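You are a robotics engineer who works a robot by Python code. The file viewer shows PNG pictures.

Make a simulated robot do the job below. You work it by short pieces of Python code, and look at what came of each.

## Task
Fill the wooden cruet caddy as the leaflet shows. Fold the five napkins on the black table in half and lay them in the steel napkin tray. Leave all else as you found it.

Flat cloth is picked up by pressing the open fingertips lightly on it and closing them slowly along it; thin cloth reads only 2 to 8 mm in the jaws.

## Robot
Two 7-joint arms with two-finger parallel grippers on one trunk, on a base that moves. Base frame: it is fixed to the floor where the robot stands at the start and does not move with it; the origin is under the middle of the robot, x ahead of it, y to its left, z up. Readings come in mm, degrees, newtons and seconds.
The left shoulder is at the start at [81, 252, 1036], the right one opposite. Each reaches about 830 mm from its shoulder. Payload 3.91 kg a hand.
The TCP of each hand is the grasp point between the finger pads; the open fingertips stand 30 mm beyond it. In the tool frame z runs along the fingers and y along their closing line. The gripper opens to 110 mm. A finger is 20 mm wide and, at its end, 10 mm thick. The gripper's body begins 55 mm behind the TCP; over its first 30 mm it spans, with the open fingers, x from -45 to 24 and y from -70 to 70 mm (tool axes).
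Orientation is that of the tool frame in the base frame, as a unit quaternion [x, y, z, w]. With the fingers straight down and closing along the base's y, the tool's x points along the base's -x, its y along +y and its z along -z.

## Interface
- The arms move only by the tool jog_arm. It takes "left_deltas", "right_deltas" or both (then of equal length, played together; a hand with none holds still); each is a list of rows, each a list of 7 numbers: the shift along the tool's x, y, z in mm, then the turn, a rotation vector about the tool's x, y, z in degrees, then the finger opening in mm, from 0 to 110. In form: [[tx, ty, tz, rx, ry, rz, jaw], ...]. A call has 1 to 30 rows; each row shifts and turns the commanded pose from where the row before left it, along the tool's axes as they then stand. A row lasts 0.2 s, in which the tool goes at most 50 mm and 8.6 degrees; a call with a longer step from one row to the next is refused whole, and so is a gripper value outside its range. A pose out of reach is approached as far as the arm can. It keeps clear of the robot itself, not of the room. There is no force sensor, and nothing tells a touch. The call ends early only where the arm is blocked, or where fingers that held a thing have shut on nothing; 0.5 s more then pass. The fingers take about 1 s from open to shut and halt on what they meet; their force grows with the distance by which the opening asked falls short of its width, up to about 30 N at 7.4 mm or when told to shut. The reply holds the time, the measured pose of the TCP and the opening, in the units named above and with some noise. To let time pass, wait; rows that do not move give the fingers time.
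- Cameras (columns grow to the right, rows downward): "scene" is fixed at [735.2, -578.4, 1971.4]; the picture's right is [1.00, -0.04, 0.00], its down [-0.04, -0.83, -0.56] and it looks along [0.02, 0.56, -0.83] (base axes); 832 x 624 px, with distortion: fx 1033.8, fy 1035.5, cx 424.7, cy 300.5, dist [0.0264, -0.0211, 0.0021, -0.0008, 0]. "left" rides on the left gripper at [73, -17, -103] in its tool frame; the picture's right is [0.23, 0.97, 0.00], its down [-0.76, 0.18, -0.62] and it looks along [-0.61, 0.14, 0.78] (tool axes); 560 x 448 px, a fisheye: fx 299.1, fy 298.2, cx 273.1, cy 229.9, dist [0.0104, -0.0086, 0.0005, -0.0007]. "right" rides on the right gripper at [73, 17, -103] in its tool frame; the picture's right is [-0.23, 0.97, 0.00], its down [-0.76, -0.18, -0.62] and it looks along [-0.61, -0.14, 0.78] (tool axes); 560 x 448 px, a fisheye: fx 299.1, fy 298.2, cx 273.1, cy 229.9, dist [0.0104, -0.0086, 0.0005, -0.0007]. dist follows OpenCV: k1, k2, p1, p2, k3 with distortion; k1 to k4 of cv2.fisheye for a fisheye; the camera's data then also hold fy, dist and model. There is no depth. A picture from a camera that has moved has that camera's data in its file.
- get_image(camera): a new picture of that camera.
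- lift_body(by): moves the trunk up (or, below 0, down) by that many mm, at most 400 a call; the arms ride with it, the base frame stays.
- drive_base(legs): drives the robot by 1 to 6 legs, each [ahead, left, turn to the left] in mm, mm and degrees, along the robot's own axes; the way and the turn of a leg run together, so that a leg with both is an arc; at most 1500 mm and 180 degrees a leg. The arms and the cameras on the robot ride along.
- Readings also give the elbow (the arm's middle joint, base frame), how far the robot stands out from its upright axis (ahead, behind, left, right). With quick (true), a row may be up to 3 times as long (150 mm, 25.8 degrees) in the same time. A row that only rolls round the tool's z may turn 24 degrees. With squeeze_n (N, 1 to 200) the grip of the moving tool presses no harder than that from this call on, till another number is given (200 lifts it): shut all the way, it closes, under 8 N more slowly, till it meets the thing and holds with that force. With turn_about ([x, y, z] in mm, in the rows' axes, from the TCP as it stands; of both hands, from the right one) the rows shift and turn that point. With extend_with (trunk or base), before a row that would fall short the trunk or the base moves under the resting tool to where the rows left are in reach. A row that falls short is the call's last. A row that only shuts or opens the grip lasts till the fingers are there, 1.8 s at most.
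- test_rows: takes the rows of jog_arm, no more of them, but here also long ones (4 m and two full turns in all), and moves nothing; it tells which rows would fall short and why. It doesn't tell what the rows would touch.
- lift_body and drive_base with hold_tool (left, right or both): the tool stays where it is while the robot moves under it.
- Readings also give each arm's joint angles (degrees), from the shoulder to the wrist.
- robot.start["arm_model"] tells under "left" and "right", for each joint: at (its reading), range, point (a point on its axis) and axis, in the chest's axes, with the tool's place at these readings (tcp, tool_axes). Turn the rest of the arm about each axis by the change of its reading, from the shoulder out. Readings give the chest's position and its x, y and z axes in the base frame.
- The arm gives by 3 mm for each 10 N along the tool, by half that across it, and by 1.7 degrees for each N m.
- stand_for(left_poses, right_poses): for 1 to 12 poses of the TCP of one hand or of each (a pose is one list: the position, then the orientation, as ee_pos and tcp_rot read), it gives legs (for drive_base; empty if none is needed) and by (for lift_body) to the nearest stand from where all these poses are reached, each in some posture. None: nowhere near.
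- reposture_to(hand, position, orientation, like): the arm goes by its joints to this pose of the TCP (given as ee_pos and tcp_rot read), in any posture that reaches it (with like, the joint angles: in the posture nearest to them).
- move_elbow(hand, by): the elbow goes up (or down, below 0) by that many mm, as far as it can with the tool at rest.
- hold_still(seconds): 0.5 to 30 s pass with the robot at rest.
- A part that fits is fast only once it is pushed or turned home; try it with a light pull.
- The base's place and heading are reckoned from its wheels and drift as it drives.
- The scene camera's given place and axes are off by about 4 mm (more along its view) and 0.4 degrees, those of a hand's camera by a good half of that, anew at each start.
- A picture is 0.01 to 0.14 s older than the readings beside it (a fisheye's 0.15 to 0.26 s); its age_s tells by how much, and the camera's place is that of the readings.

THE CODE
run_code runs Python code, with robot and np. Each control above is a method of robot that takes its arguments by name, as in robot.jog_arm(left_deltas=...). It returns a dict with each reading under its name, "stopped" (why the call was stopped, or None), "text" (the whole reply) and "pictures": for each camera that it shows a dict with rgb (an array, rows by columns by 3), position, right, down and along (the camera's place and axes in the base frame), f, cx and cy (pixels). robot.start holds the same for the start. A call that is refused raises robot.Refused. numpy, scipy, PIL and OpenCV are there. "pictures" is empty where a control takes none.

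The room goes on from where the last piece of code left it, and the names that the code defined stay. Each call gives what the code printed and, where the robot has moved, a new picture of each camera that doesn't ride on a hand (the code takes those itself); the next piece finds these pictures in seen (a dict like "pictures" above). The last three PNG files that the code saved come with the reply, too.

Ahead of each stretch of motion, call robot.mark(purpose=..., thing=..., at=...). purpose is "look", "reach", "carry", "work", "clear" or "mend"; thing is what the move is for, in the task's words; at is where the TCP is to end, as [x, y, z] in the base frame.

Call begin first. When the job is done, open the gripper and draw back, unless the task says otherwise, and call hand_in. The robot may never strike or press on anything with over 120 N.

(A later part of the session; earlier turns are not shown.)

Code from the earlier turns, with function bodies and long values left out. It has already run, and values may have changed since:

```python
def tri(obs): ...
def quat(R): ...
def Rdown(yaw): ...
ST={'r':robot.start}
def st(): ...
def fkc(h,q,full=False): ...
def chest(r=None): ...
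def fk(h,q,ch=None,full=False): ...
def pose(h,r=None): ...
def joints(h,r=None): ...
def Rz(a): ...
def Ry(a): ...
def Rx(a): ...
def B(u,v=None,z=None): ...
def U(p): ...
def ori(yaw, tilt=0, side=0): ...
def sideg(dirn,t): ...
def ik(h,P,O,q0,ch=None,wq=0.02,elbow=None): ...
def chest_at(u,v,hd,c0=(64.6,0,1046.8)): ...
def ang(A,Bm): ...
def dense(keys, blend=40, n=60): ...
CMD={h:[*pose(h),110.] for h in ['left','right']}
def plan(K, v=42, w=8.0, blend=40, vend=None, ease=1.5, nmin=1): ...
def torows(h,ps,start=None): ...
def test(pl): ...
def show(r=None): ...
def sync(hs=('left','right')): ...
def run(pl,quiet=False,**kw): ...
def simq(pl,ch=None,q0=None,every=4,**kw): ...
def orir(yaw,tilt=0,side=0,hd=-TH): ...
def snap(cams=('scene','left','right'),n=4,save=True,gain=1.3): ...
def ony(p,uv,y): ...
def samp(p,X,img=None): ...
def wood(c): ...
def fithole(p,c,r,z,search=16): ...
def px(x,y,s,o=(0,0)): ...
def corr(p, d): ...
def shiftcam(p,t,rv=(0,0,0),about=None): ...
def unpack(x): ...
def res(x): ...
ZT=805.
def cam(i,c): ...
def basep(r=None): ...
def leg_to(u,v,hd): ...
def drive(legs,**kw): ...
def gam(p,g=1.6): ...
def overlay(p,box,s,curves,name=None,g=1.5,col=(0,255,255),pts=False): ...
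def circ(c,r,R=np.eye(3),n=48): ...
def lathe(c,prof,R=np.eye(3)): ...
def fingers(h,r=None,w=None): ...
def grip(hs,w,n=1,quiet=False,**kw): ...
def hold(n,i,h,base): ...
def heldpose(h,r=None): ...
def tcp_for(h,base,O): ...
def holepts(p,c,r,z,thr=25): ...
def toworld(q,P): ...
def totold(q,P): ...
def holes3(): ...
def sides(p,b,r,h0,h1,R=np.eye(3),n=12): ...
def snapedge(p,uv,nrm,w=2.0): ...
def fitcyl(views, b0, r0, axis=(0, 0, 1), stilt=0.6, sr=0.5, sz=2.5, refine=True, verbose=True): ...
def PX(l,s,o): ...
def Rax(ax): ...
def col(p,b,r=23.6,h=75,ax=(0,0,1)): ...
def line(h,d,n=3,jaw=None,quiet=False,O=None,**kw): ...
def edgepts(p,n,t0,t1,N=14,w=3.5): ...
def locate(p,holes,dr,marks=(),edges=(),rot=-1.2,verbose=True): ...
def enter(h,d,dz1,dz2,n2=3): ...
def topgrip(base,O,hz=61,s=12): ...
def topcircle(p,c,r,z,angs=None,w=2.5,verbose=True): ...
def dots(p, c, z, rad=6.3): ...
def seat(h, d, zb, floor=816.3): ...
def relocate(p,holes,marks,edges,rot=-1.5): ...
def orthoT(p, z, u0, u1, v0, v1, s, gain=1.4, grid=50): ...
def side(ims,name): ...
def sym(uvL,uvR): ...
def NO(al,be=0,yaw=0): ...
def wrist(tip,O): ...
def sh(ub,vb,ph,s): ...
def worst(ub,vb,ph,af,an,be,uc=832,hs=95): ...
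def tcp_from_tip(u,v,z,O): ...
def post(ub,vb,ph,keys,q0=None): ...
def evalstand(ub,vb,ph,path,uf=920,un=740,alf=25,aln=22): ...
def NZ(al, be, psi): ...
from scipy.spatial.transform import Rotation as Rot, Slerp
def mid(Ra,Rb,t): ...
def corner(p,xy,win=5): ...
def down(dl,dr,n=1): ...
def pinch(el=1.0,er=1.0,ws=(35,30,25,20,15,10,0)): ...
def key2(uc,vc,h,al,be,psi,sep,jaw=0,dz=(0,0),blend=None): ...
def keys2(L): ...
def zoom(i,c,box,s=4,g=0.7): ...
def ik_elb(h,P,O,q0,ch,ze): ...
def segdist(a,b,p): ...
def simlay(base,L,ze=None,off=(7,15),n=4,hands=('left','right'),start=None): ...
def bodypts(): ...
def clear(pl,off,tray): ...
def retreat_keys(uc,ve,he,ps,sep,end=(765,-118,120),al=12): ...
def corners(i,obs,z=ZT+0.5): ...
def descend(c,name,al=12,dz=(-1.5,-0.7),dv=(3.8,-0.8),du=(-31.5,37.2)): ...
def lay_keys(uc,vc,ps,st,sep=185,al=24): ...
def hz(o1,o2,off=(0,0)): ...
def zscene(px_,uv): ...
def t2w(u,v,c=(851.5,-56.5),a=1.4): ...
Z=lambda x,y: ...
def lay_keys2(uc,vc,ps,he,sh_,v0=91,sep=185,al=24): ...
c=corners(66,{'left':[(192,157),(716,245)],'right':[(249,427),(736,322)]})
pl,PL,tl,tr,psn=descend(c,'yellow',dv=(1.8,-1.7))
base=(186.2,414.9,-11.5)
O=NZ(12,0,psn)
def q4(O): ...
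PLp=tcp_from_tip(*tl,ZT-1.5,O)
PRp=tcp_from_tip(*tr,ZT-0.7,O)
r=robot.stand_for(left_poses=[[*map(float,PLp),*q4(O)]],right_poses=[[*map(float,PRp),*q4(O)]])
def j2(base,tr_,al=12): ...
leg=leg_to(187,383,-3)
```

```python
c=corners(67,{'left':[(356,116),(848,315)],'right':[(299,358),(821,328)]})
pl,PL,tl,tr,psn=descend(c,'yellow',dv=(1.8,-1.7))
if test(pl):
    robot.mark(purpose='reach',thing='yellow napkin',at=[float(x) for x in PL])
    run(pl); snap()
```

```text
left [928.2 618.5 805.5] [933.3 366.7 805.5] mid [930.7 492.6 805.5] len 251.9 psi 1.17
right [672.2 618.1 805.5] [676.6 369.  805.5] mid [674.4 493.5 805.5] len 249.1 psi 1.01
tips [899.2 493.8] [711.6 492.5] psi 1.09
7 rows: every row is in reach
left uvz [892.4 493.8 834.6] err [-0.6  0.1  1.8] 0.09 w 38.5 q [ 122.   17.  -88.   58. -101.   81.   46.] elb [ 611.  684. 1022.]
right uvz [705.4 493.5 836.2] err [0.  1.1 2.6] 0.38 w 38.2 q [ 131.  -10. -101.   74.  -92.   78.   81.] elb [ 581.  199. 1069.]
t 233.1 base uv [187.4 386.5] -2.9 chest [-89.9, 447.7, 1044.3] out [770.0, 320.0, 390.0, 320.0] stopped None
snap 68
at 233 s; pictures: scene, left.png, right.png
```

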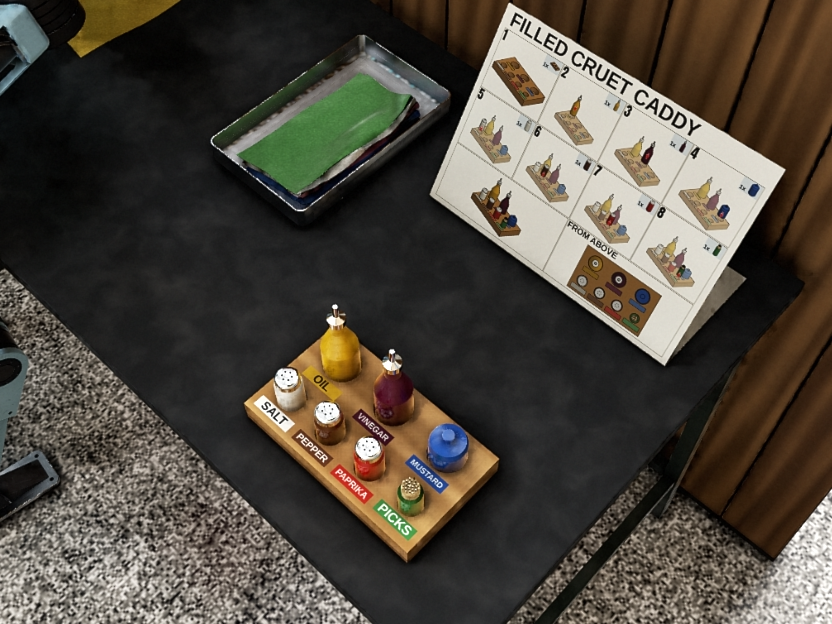

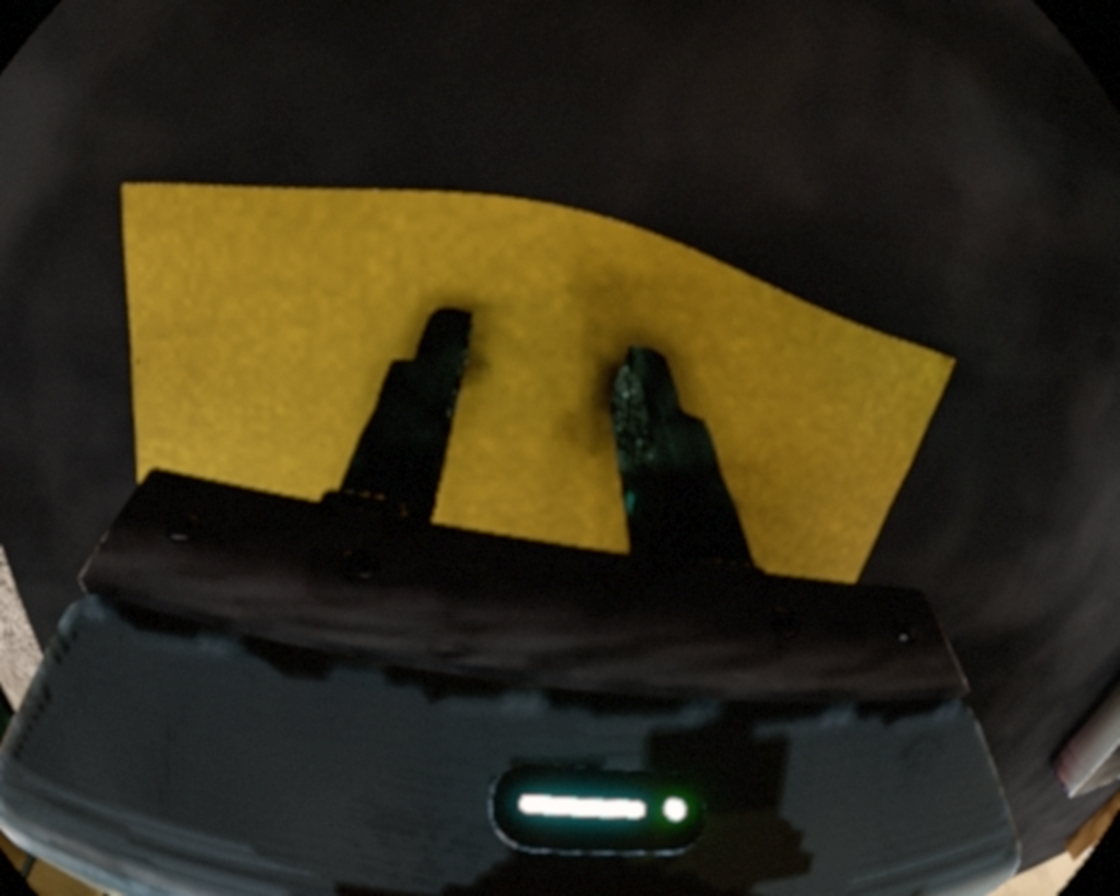

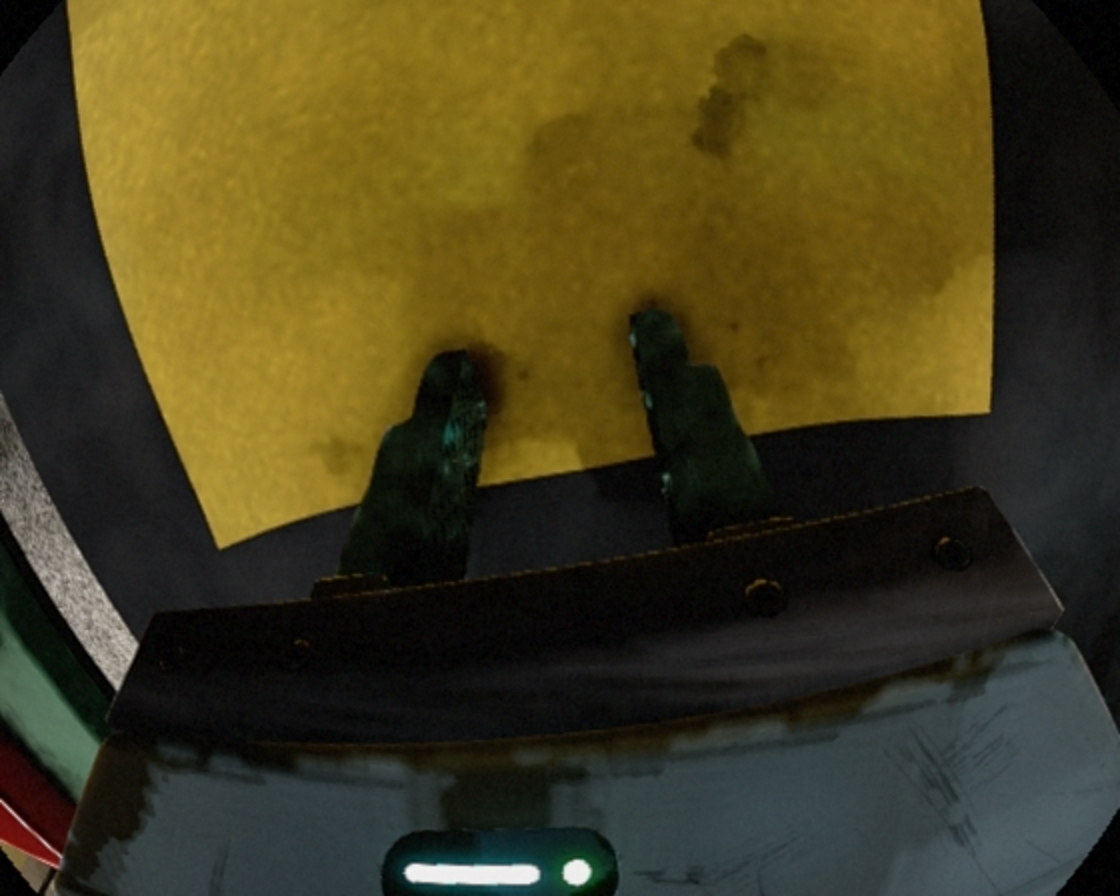

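```python
robot.mark(purpose='work',thing='yellow napkin',at=[float(x) for x in CMD['left'][0]])
pinch(0,0,ws=(34,29,24,19,14,9,0))
snap(save=False)
side([orthoT(cam(i,c_),ZT,630,970,330,660,1.4,gain=1.5) for i,c_ in ((68,'left'),(69,'left'),(68,'right'),(69,'right'))],'o.png')
side([zoom(69,'left',(40,40,520,330),2,0.8),zoom(69,'right',(40,0,520,290),2,0.8)],'z.png')
```

```text
left uvz [892.6 493.5 834.6] err [-0.4 -0.2  1.8] 0.33 w 1.8 q [ 122.   17.  -88.   58. -101.   81.   46.] elb [ 611.  684. 1022.]
right uvz [704.8 491.9 836.2] err [-0.6 -0.6  2.6] 0.35 w 1.8 q [ 131.  -10. -101.   74.  -92.   78.   81.] elb [ 581.  198. 1069.]
t 235.9 base uv [187.4 386.4] -2.9 chest [-89.6, 447.5, 1044.3] out [770.0, 320.0, 390.0, 320.0] stopped None
snap 69
at 236 s; pictures: scene, o.png, z.png
```

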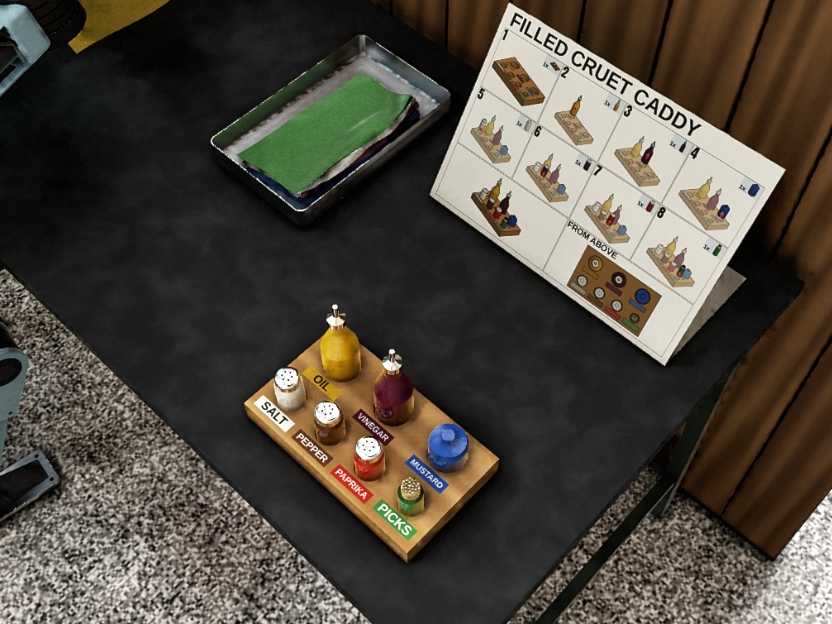

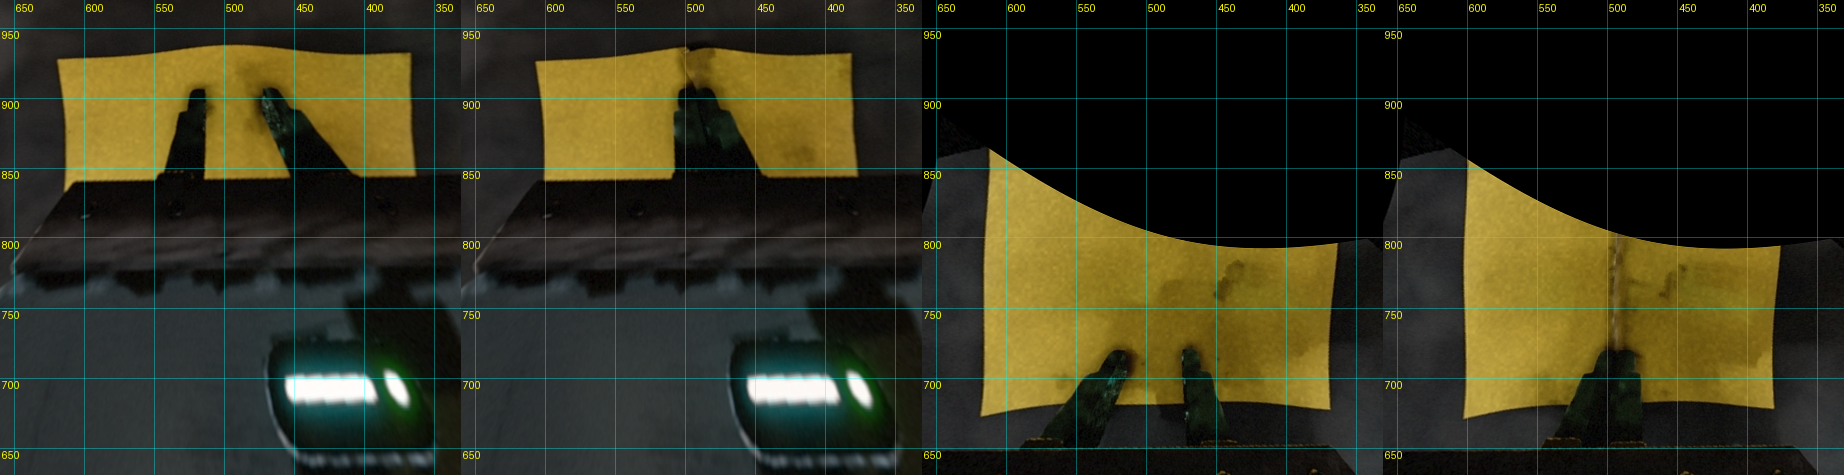

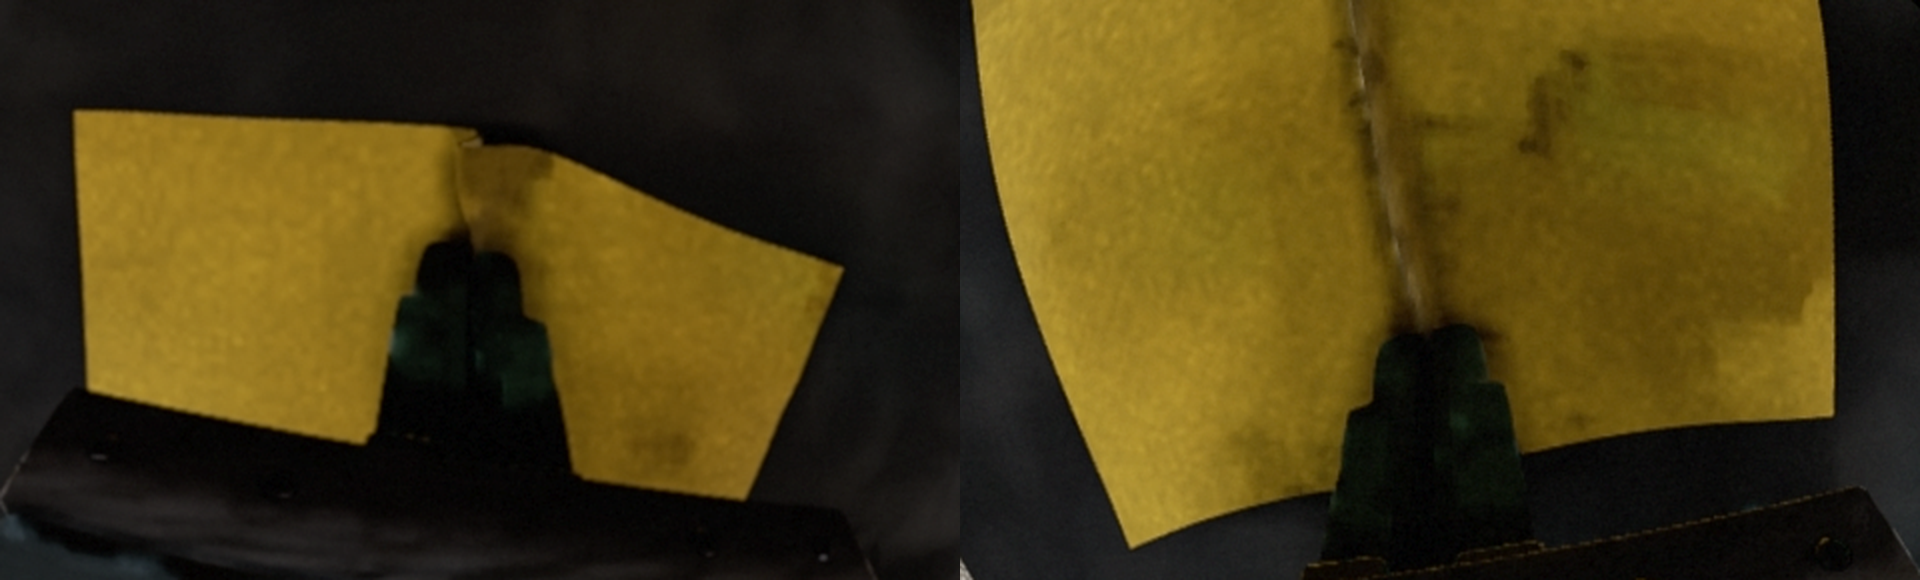

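```python
m=(tl+tr)/2
K=keys2([key2(m[0],m[1],122,15,0,1.0,186.5),key2(809,603,178,23,30,9.8,186)])
pl=plan(K,v=28,blend=50)
if test(pl):
    robot.mark(purpose='work',thing='yellow napkin',at=[float(x) for x in K['left'][-1][0]])
    run(pl)
    snap()
```

```text
10 rows: every row is in reach
left uvz [ 890.8  602.9 1006.6] err [-0.6 -0.3 -0.3] 0.13 w 1.8 q [ 140.   20.  -98.   62. -112.  103.   42.] elb [ 596.  699. 1123.]
right uvz [ 707.9  571.8 1007.1] err [-0.3  0.2  0.2] 0.45 w 1.8 q [ 132.   -7.  -77.   77. -100.   69.   81.] elb [ 582.  182. 1086.]
t 239.4 base uv [187.4 386.5] -2.9 chest [-89.7, 448.1, 1046.6] out [750.0, 320.0, 410.0, 310.0] stopped None
snap 70
at 240 s; pictures: scene, left.png, right.png
```

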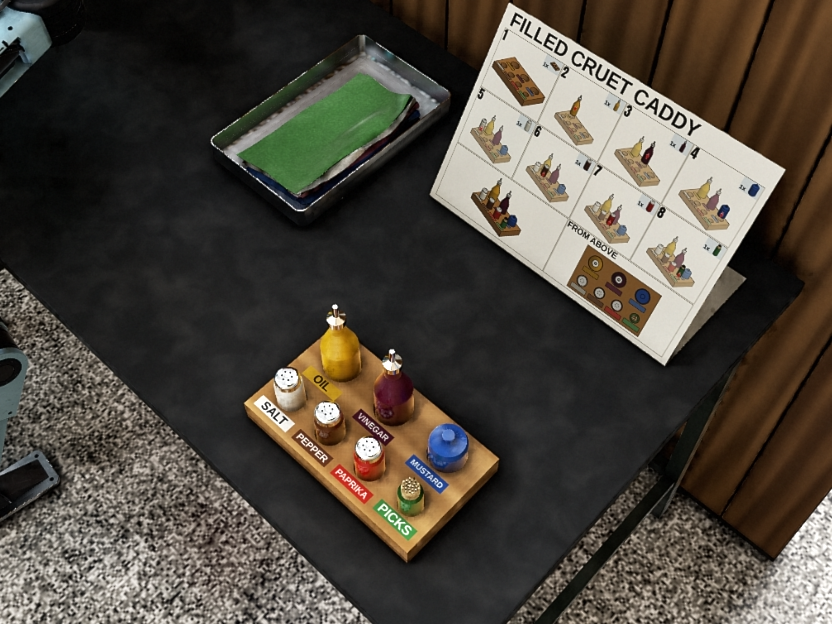

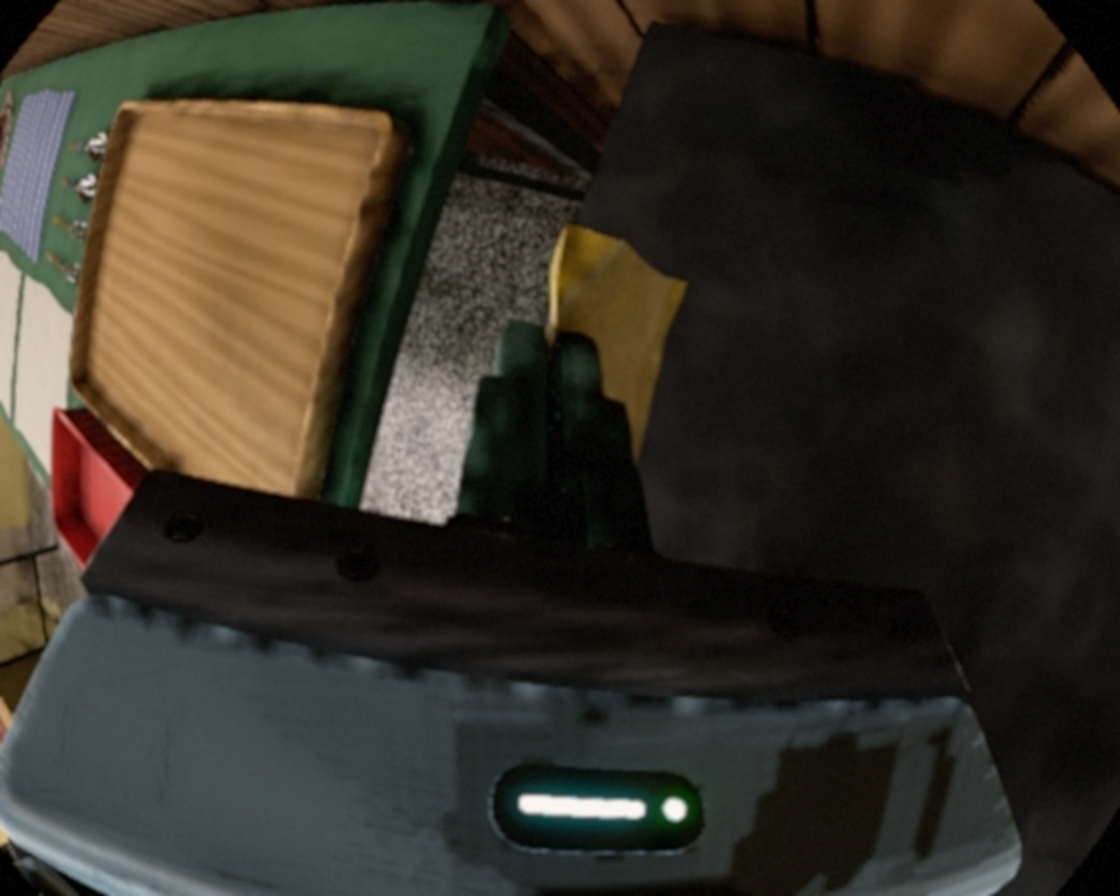

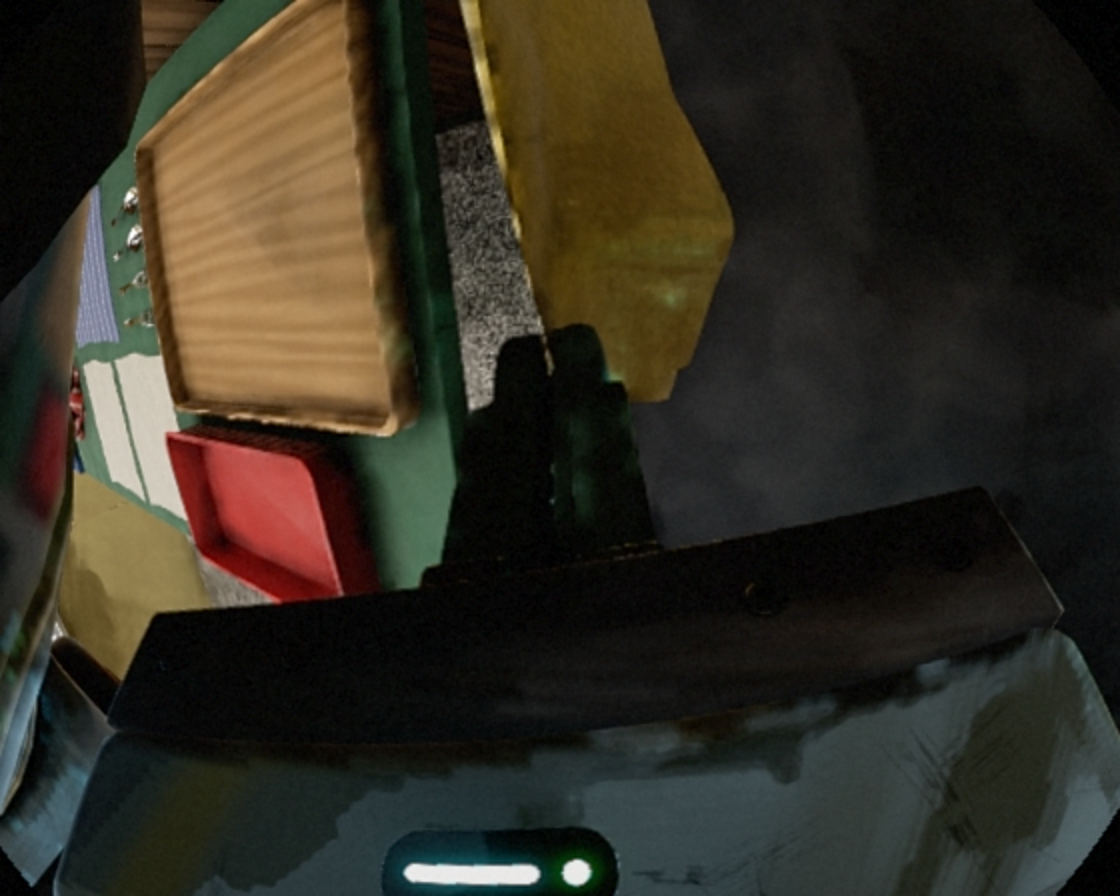

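```python
robot.mark(purpose='carry',thing='yellow napkin',at=[float(x) for x in key2(845,-90,34,24,22,1.4,185)['left'][0]])
r=robot.move_elbow(hand='right',by=102); ST['r']=r
el=np.ravel(U(np.array(r['right_elbow']))); print(el)
if el[2]>1160:
    leg=leg_to(188,-93,-11.4); print(leg)
    drive([leg])
    snap()
    side([orthoT(cam(-1,'left'),842,640,1040,-230,110,1.8),orthoT(cam(-1,'right'),842,640,1040,-230,110,1.8)],'o.png')
```

```text
[ 547.3  183.9 1188.1]
[60.3, -476.1, -8.5]
left uvz [ 913.9    2.6 1006.8] err [0. 0. 0.] 0.0 w 1.8 q [ 153.   15. -123.   62.  -90.   90.   45.] elb [ 618.  128. 1177.]
right uvz [ 728.     0.8 1006.8] err [0. 0. 0.] 0.0 w 1.8 q [ 153.   -7. -104.   77.  -71.   46.   78.] elb [ 509. -357. 1188.]
t 247.4 base uv [ 185.7 -104.4] -11.9 chest [257.7, 92.7, 1044.9] out [750.0, 320.0, 400.0, 310.0] stopped None
snap 71
at 248 s; pictures: scene, left.png, right.png, o.png
```

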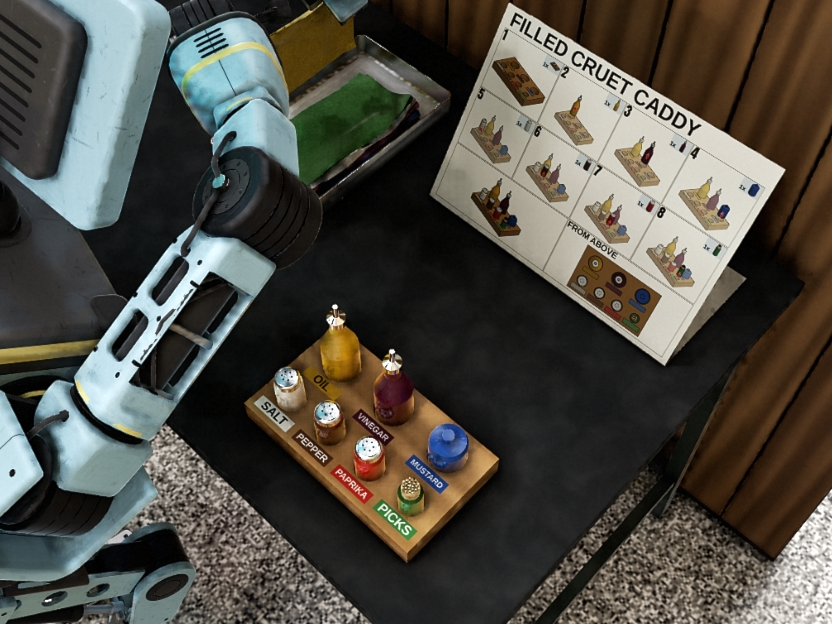

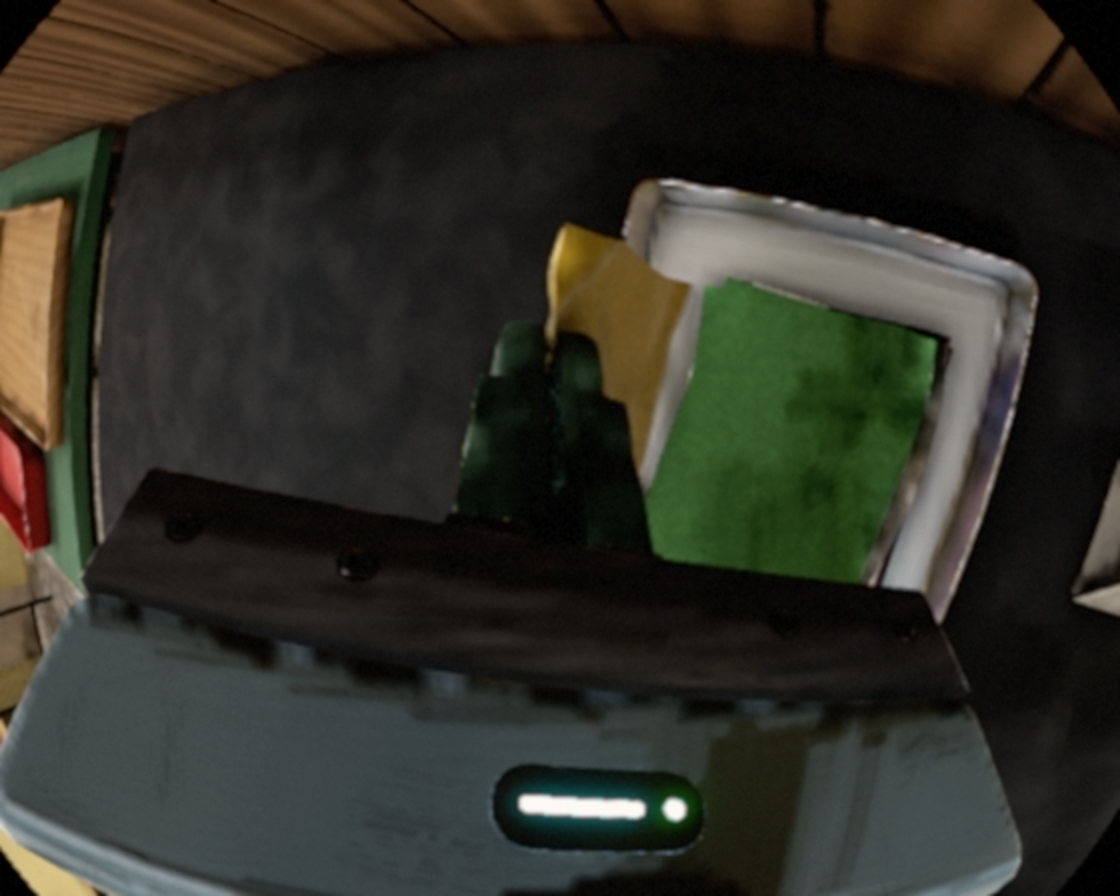

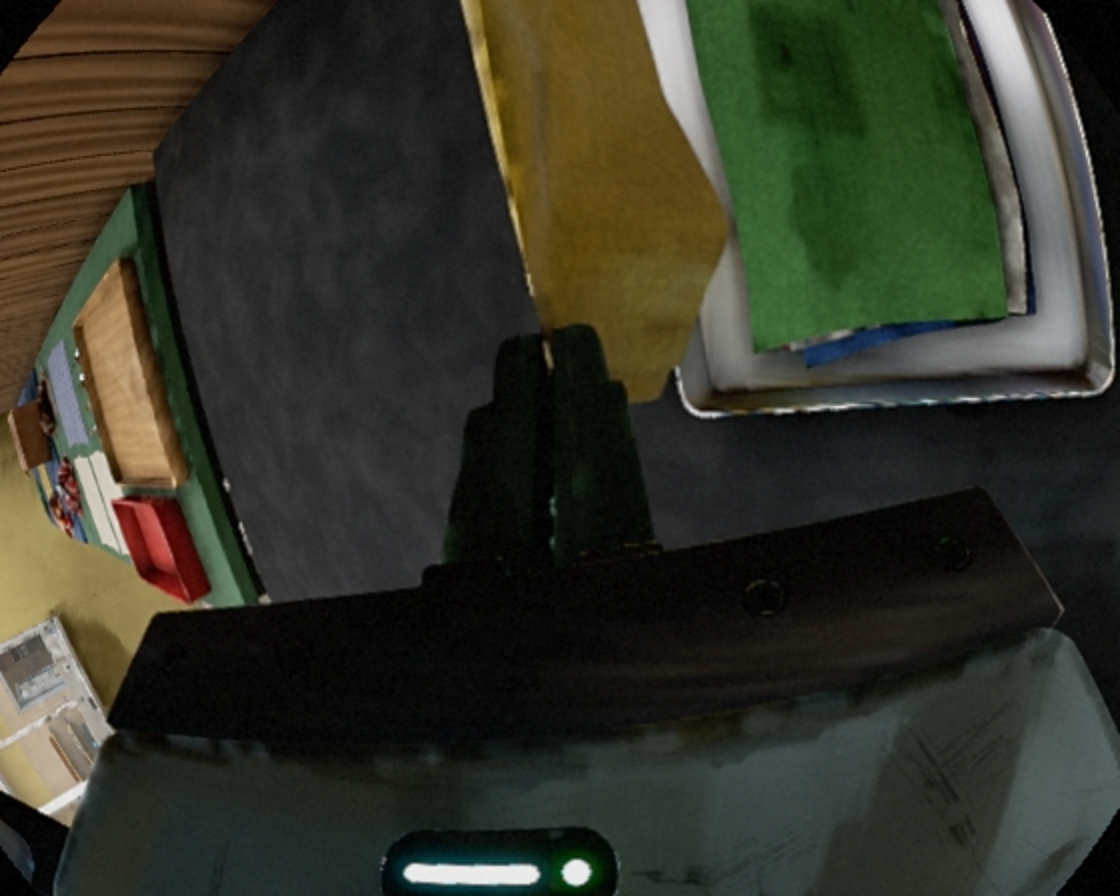

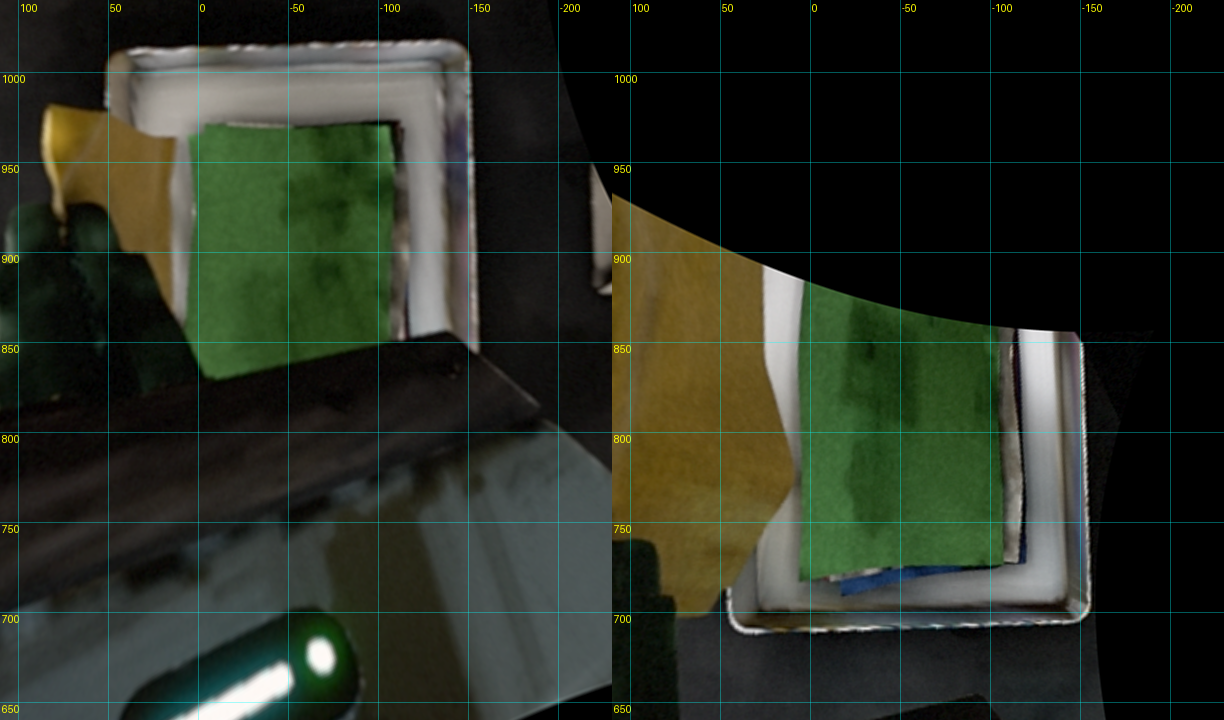

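```python
uc,vc,ps,he,shf=846,-52,1.4,32,17
L=lay_keys2(uc,vc,ps,he,shf,v0=93)
pl=plan(keys2(L),v=20,blend=25)
for P,R,j in pl['left']: print(np.round(U(P+R[:,2]*30)-[0,0,ZT]),end=' ')
print()
ok=test(pl); clear(pl,(14,33),(691,1016,-152,49))
simlay((185.7,-104.4,-11.9),[L[0],L[-1]],off=(10,25),n=8,hands=('right',))
if ok:
    robot.mark(purpose='carry',thing='yellow napkin',at=[float(x) for x in L[-1]['left'][0]])
    run(pl); snap()
    side([orthoT(cam(-1,'left'),816,660,1020,-190,60,2.2,gain=1.8),orthoT(cam(-1,'right'),816,660,1020,-190,60,2.2,gain=1.8)],'o.png')
```

```text
[927.  19. 173.] [930.  26. 158.] [934.  33. 141.] [937.  39. 123.] [938.  25. 114.] [938.   7. 108.] [938. -10.  98.] [938. -24.  85.] [938. -39.  72.] [938. -54.  59.] [938. -70.  48.] [938. -83.  36.] [938. -88.  32.] 
13 rows: every row is in reach
left leaflet 43 rim 30 lowest body 863
right leaflet 144 rim 34 lowest body 863
right q [ 148.  -12. -108.   74.  -76.   39.   81.] e 0.0 wd 547 elb [ 523. -333. 1157.] axis-to-spout 185
right q [ 147.    0. -121.   90.  -85.   34.   83.] e 0.0 wd 494 elb [ 523. -409. 1155.] axis-to-spout 145
left uvz [926.4 -98.8 862.5] err [-0.1 -0.5  0.1] 0.07 w 1.8 q [ 134.    4. -118.   48.  -97.   81.   54.] elb [ 639.   53. 1077.]
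right uvz [ 741.4 -103.6  862.7] err [-0.2 -0.8  0.3] 0.28 w 1.8 q [ 135.    6. -105.   90.  -98.   49.   82.] elb [ 533. -441. 1092.]
t 252.4 base uv [ 185.8 -104.6] -11.9 chest [258.1, 92.4, 1044.5] out [780.0, 320.0, 330.0, 320.0] stopped None
snap 72
at 252 s; pictures: scene, left.png, right.png, o.png
```

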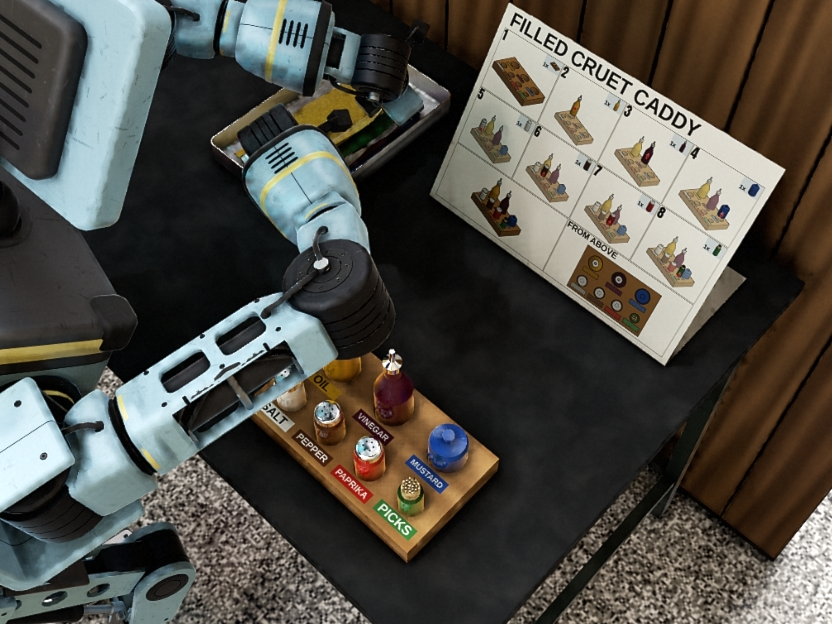

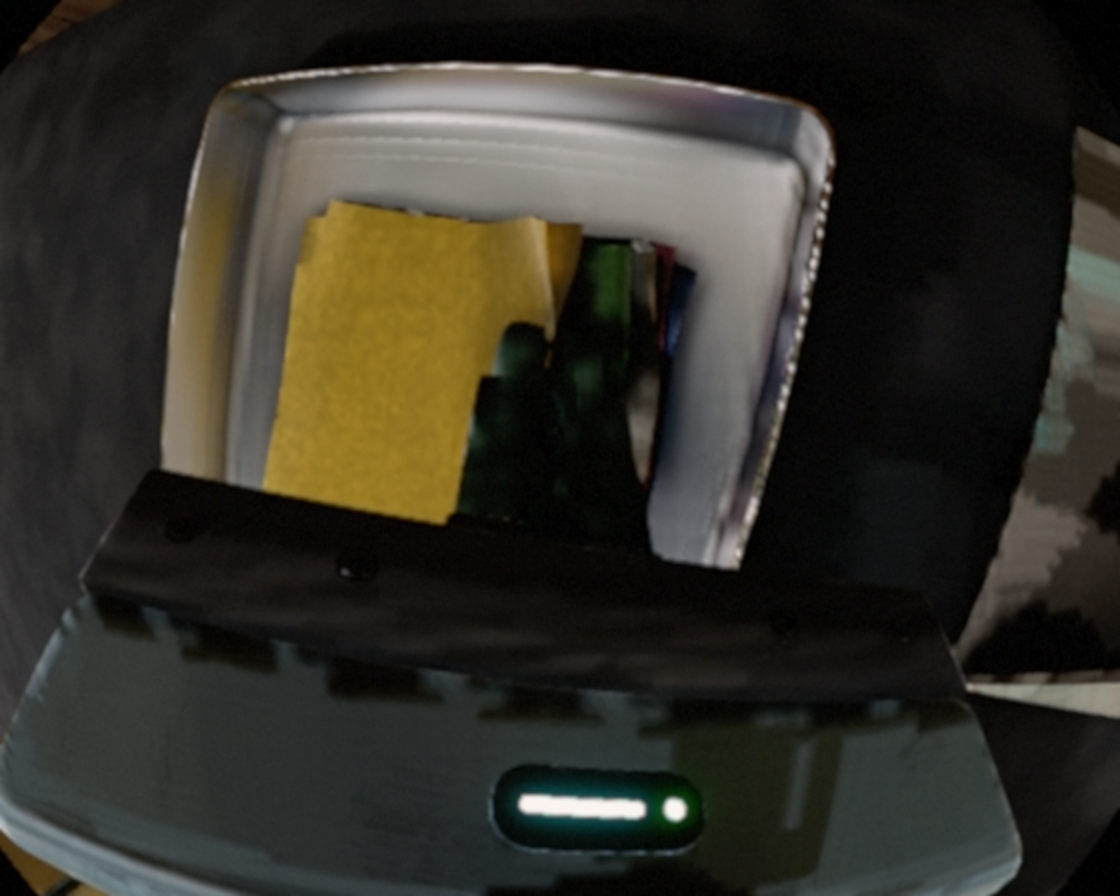

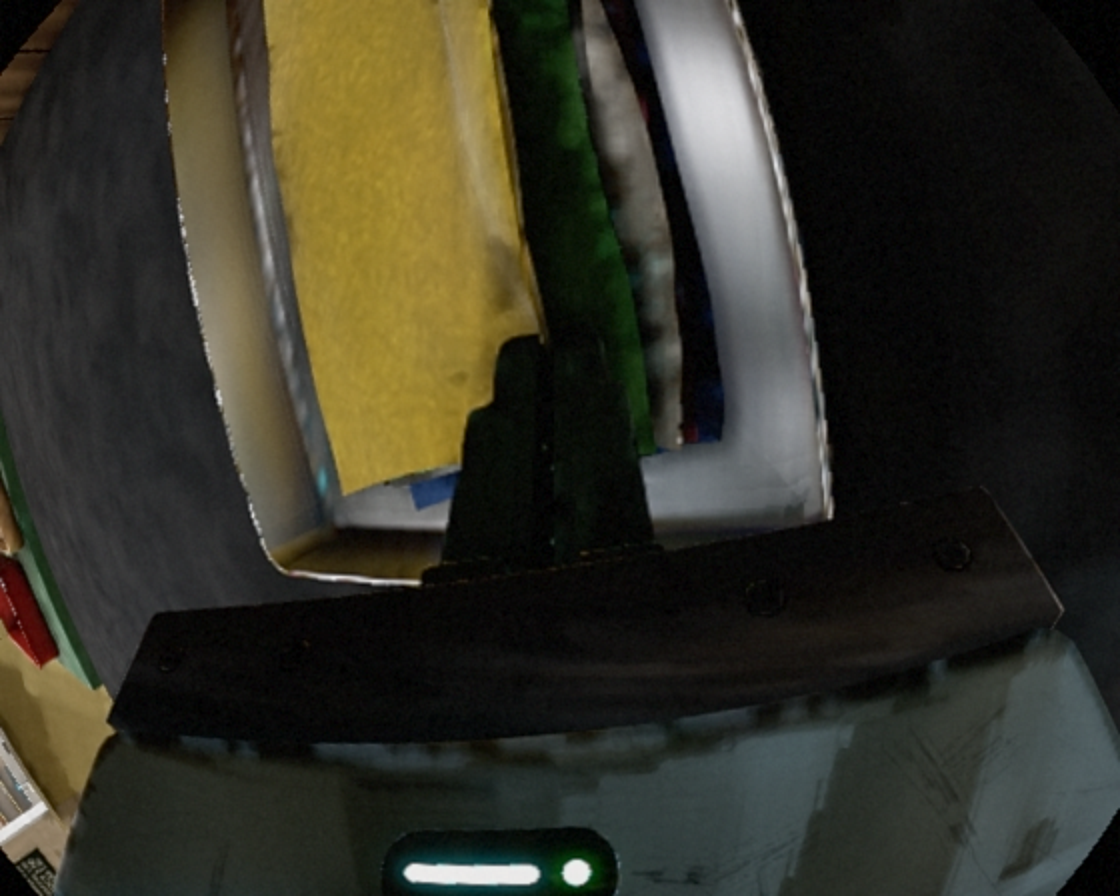

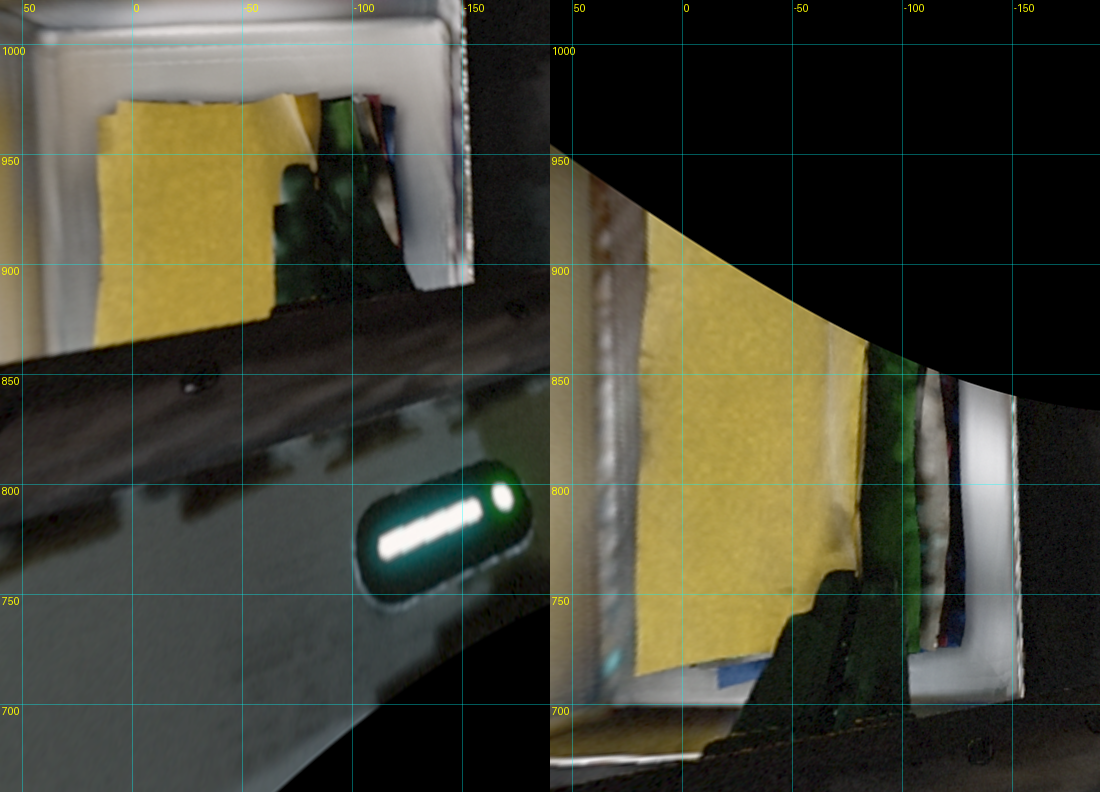

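```python
ve=vc-55+shf
Lr=[key2(uc-10,ve-6,he+30,23,19,ps,185,jaw=18,blend=20),key2(uc-25,ve-2,he+85,22,10,1,188,jaw=36,blend=40),key2(755,-90,205,24,0,1,200,jaw=60)]
simlay((185.8,-104.6,-11.9),Lr,off=(10,25),hands=('right',))
robot.mark(purpose='clear',thing='yellow napkin',at=[float(x) for x in Lr[-1]['left'][0]])
grip(['left','right'],17,quiet=True)
pl=plan(keys2(Lr),v=32,blend=25)
clear(pl,(14,33),(691,1016,-152,49))
if test(pl):
    run(pl); snap()
    side([orthoT(cam(-1,'left'),818,660,1040,-190,70,2.2,gain=1.4),orthoT(cam(-1,'right'),818,660,1040,-190,70,2.2,gain=1.4)],'o.png')
```

```text
right q [ 139.    6. -104.   91.  -94.   54.   81.] e 0.0 wd 490 elb [ 530. -441. 1115.] axis-to-spout 126
right q [ 146.    1. -101.   89.  -86.   65.   78.] e 0.0 wd 501 elb [ 521. -411. 1158.] axis-to-spout 178
right q [160.  -1. -95.  94. -78.  79.  82.] e 0.0 wd 480 elb [ 485. -391. 1229.] axis-to-spout 247
left leaflet 45 rim 33 lowest body 875
right leaflet 151 rim 29 lowest body 875
8 rows: every row is in reach
left uvz [ 842.7  -89.1 1037.5] err [-0.1 -0.6  0.1] 0.3 w 60.5 q [ 153.   24. -105.   80.  -85.   83.   67.] elb [ 611.  175. 1182.]
right uvz [ 642.   -92.5 1037.1] err [-0.9 -0.6 -0.3] 0.18 w 60.8 q [155.  -0. -89.  94. -83.  85.  83.] elb [ 499. -395. 1205.]
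t 255.5 base uv [ 185.7 -104.5] -11.9 chest [258.1, 92.4, 1044.7] out [680.0, 320.0, 430.0, 310.0] stopped None
snap 73
at 256 s; pictures: scene, left.png, right.png, o.png
```

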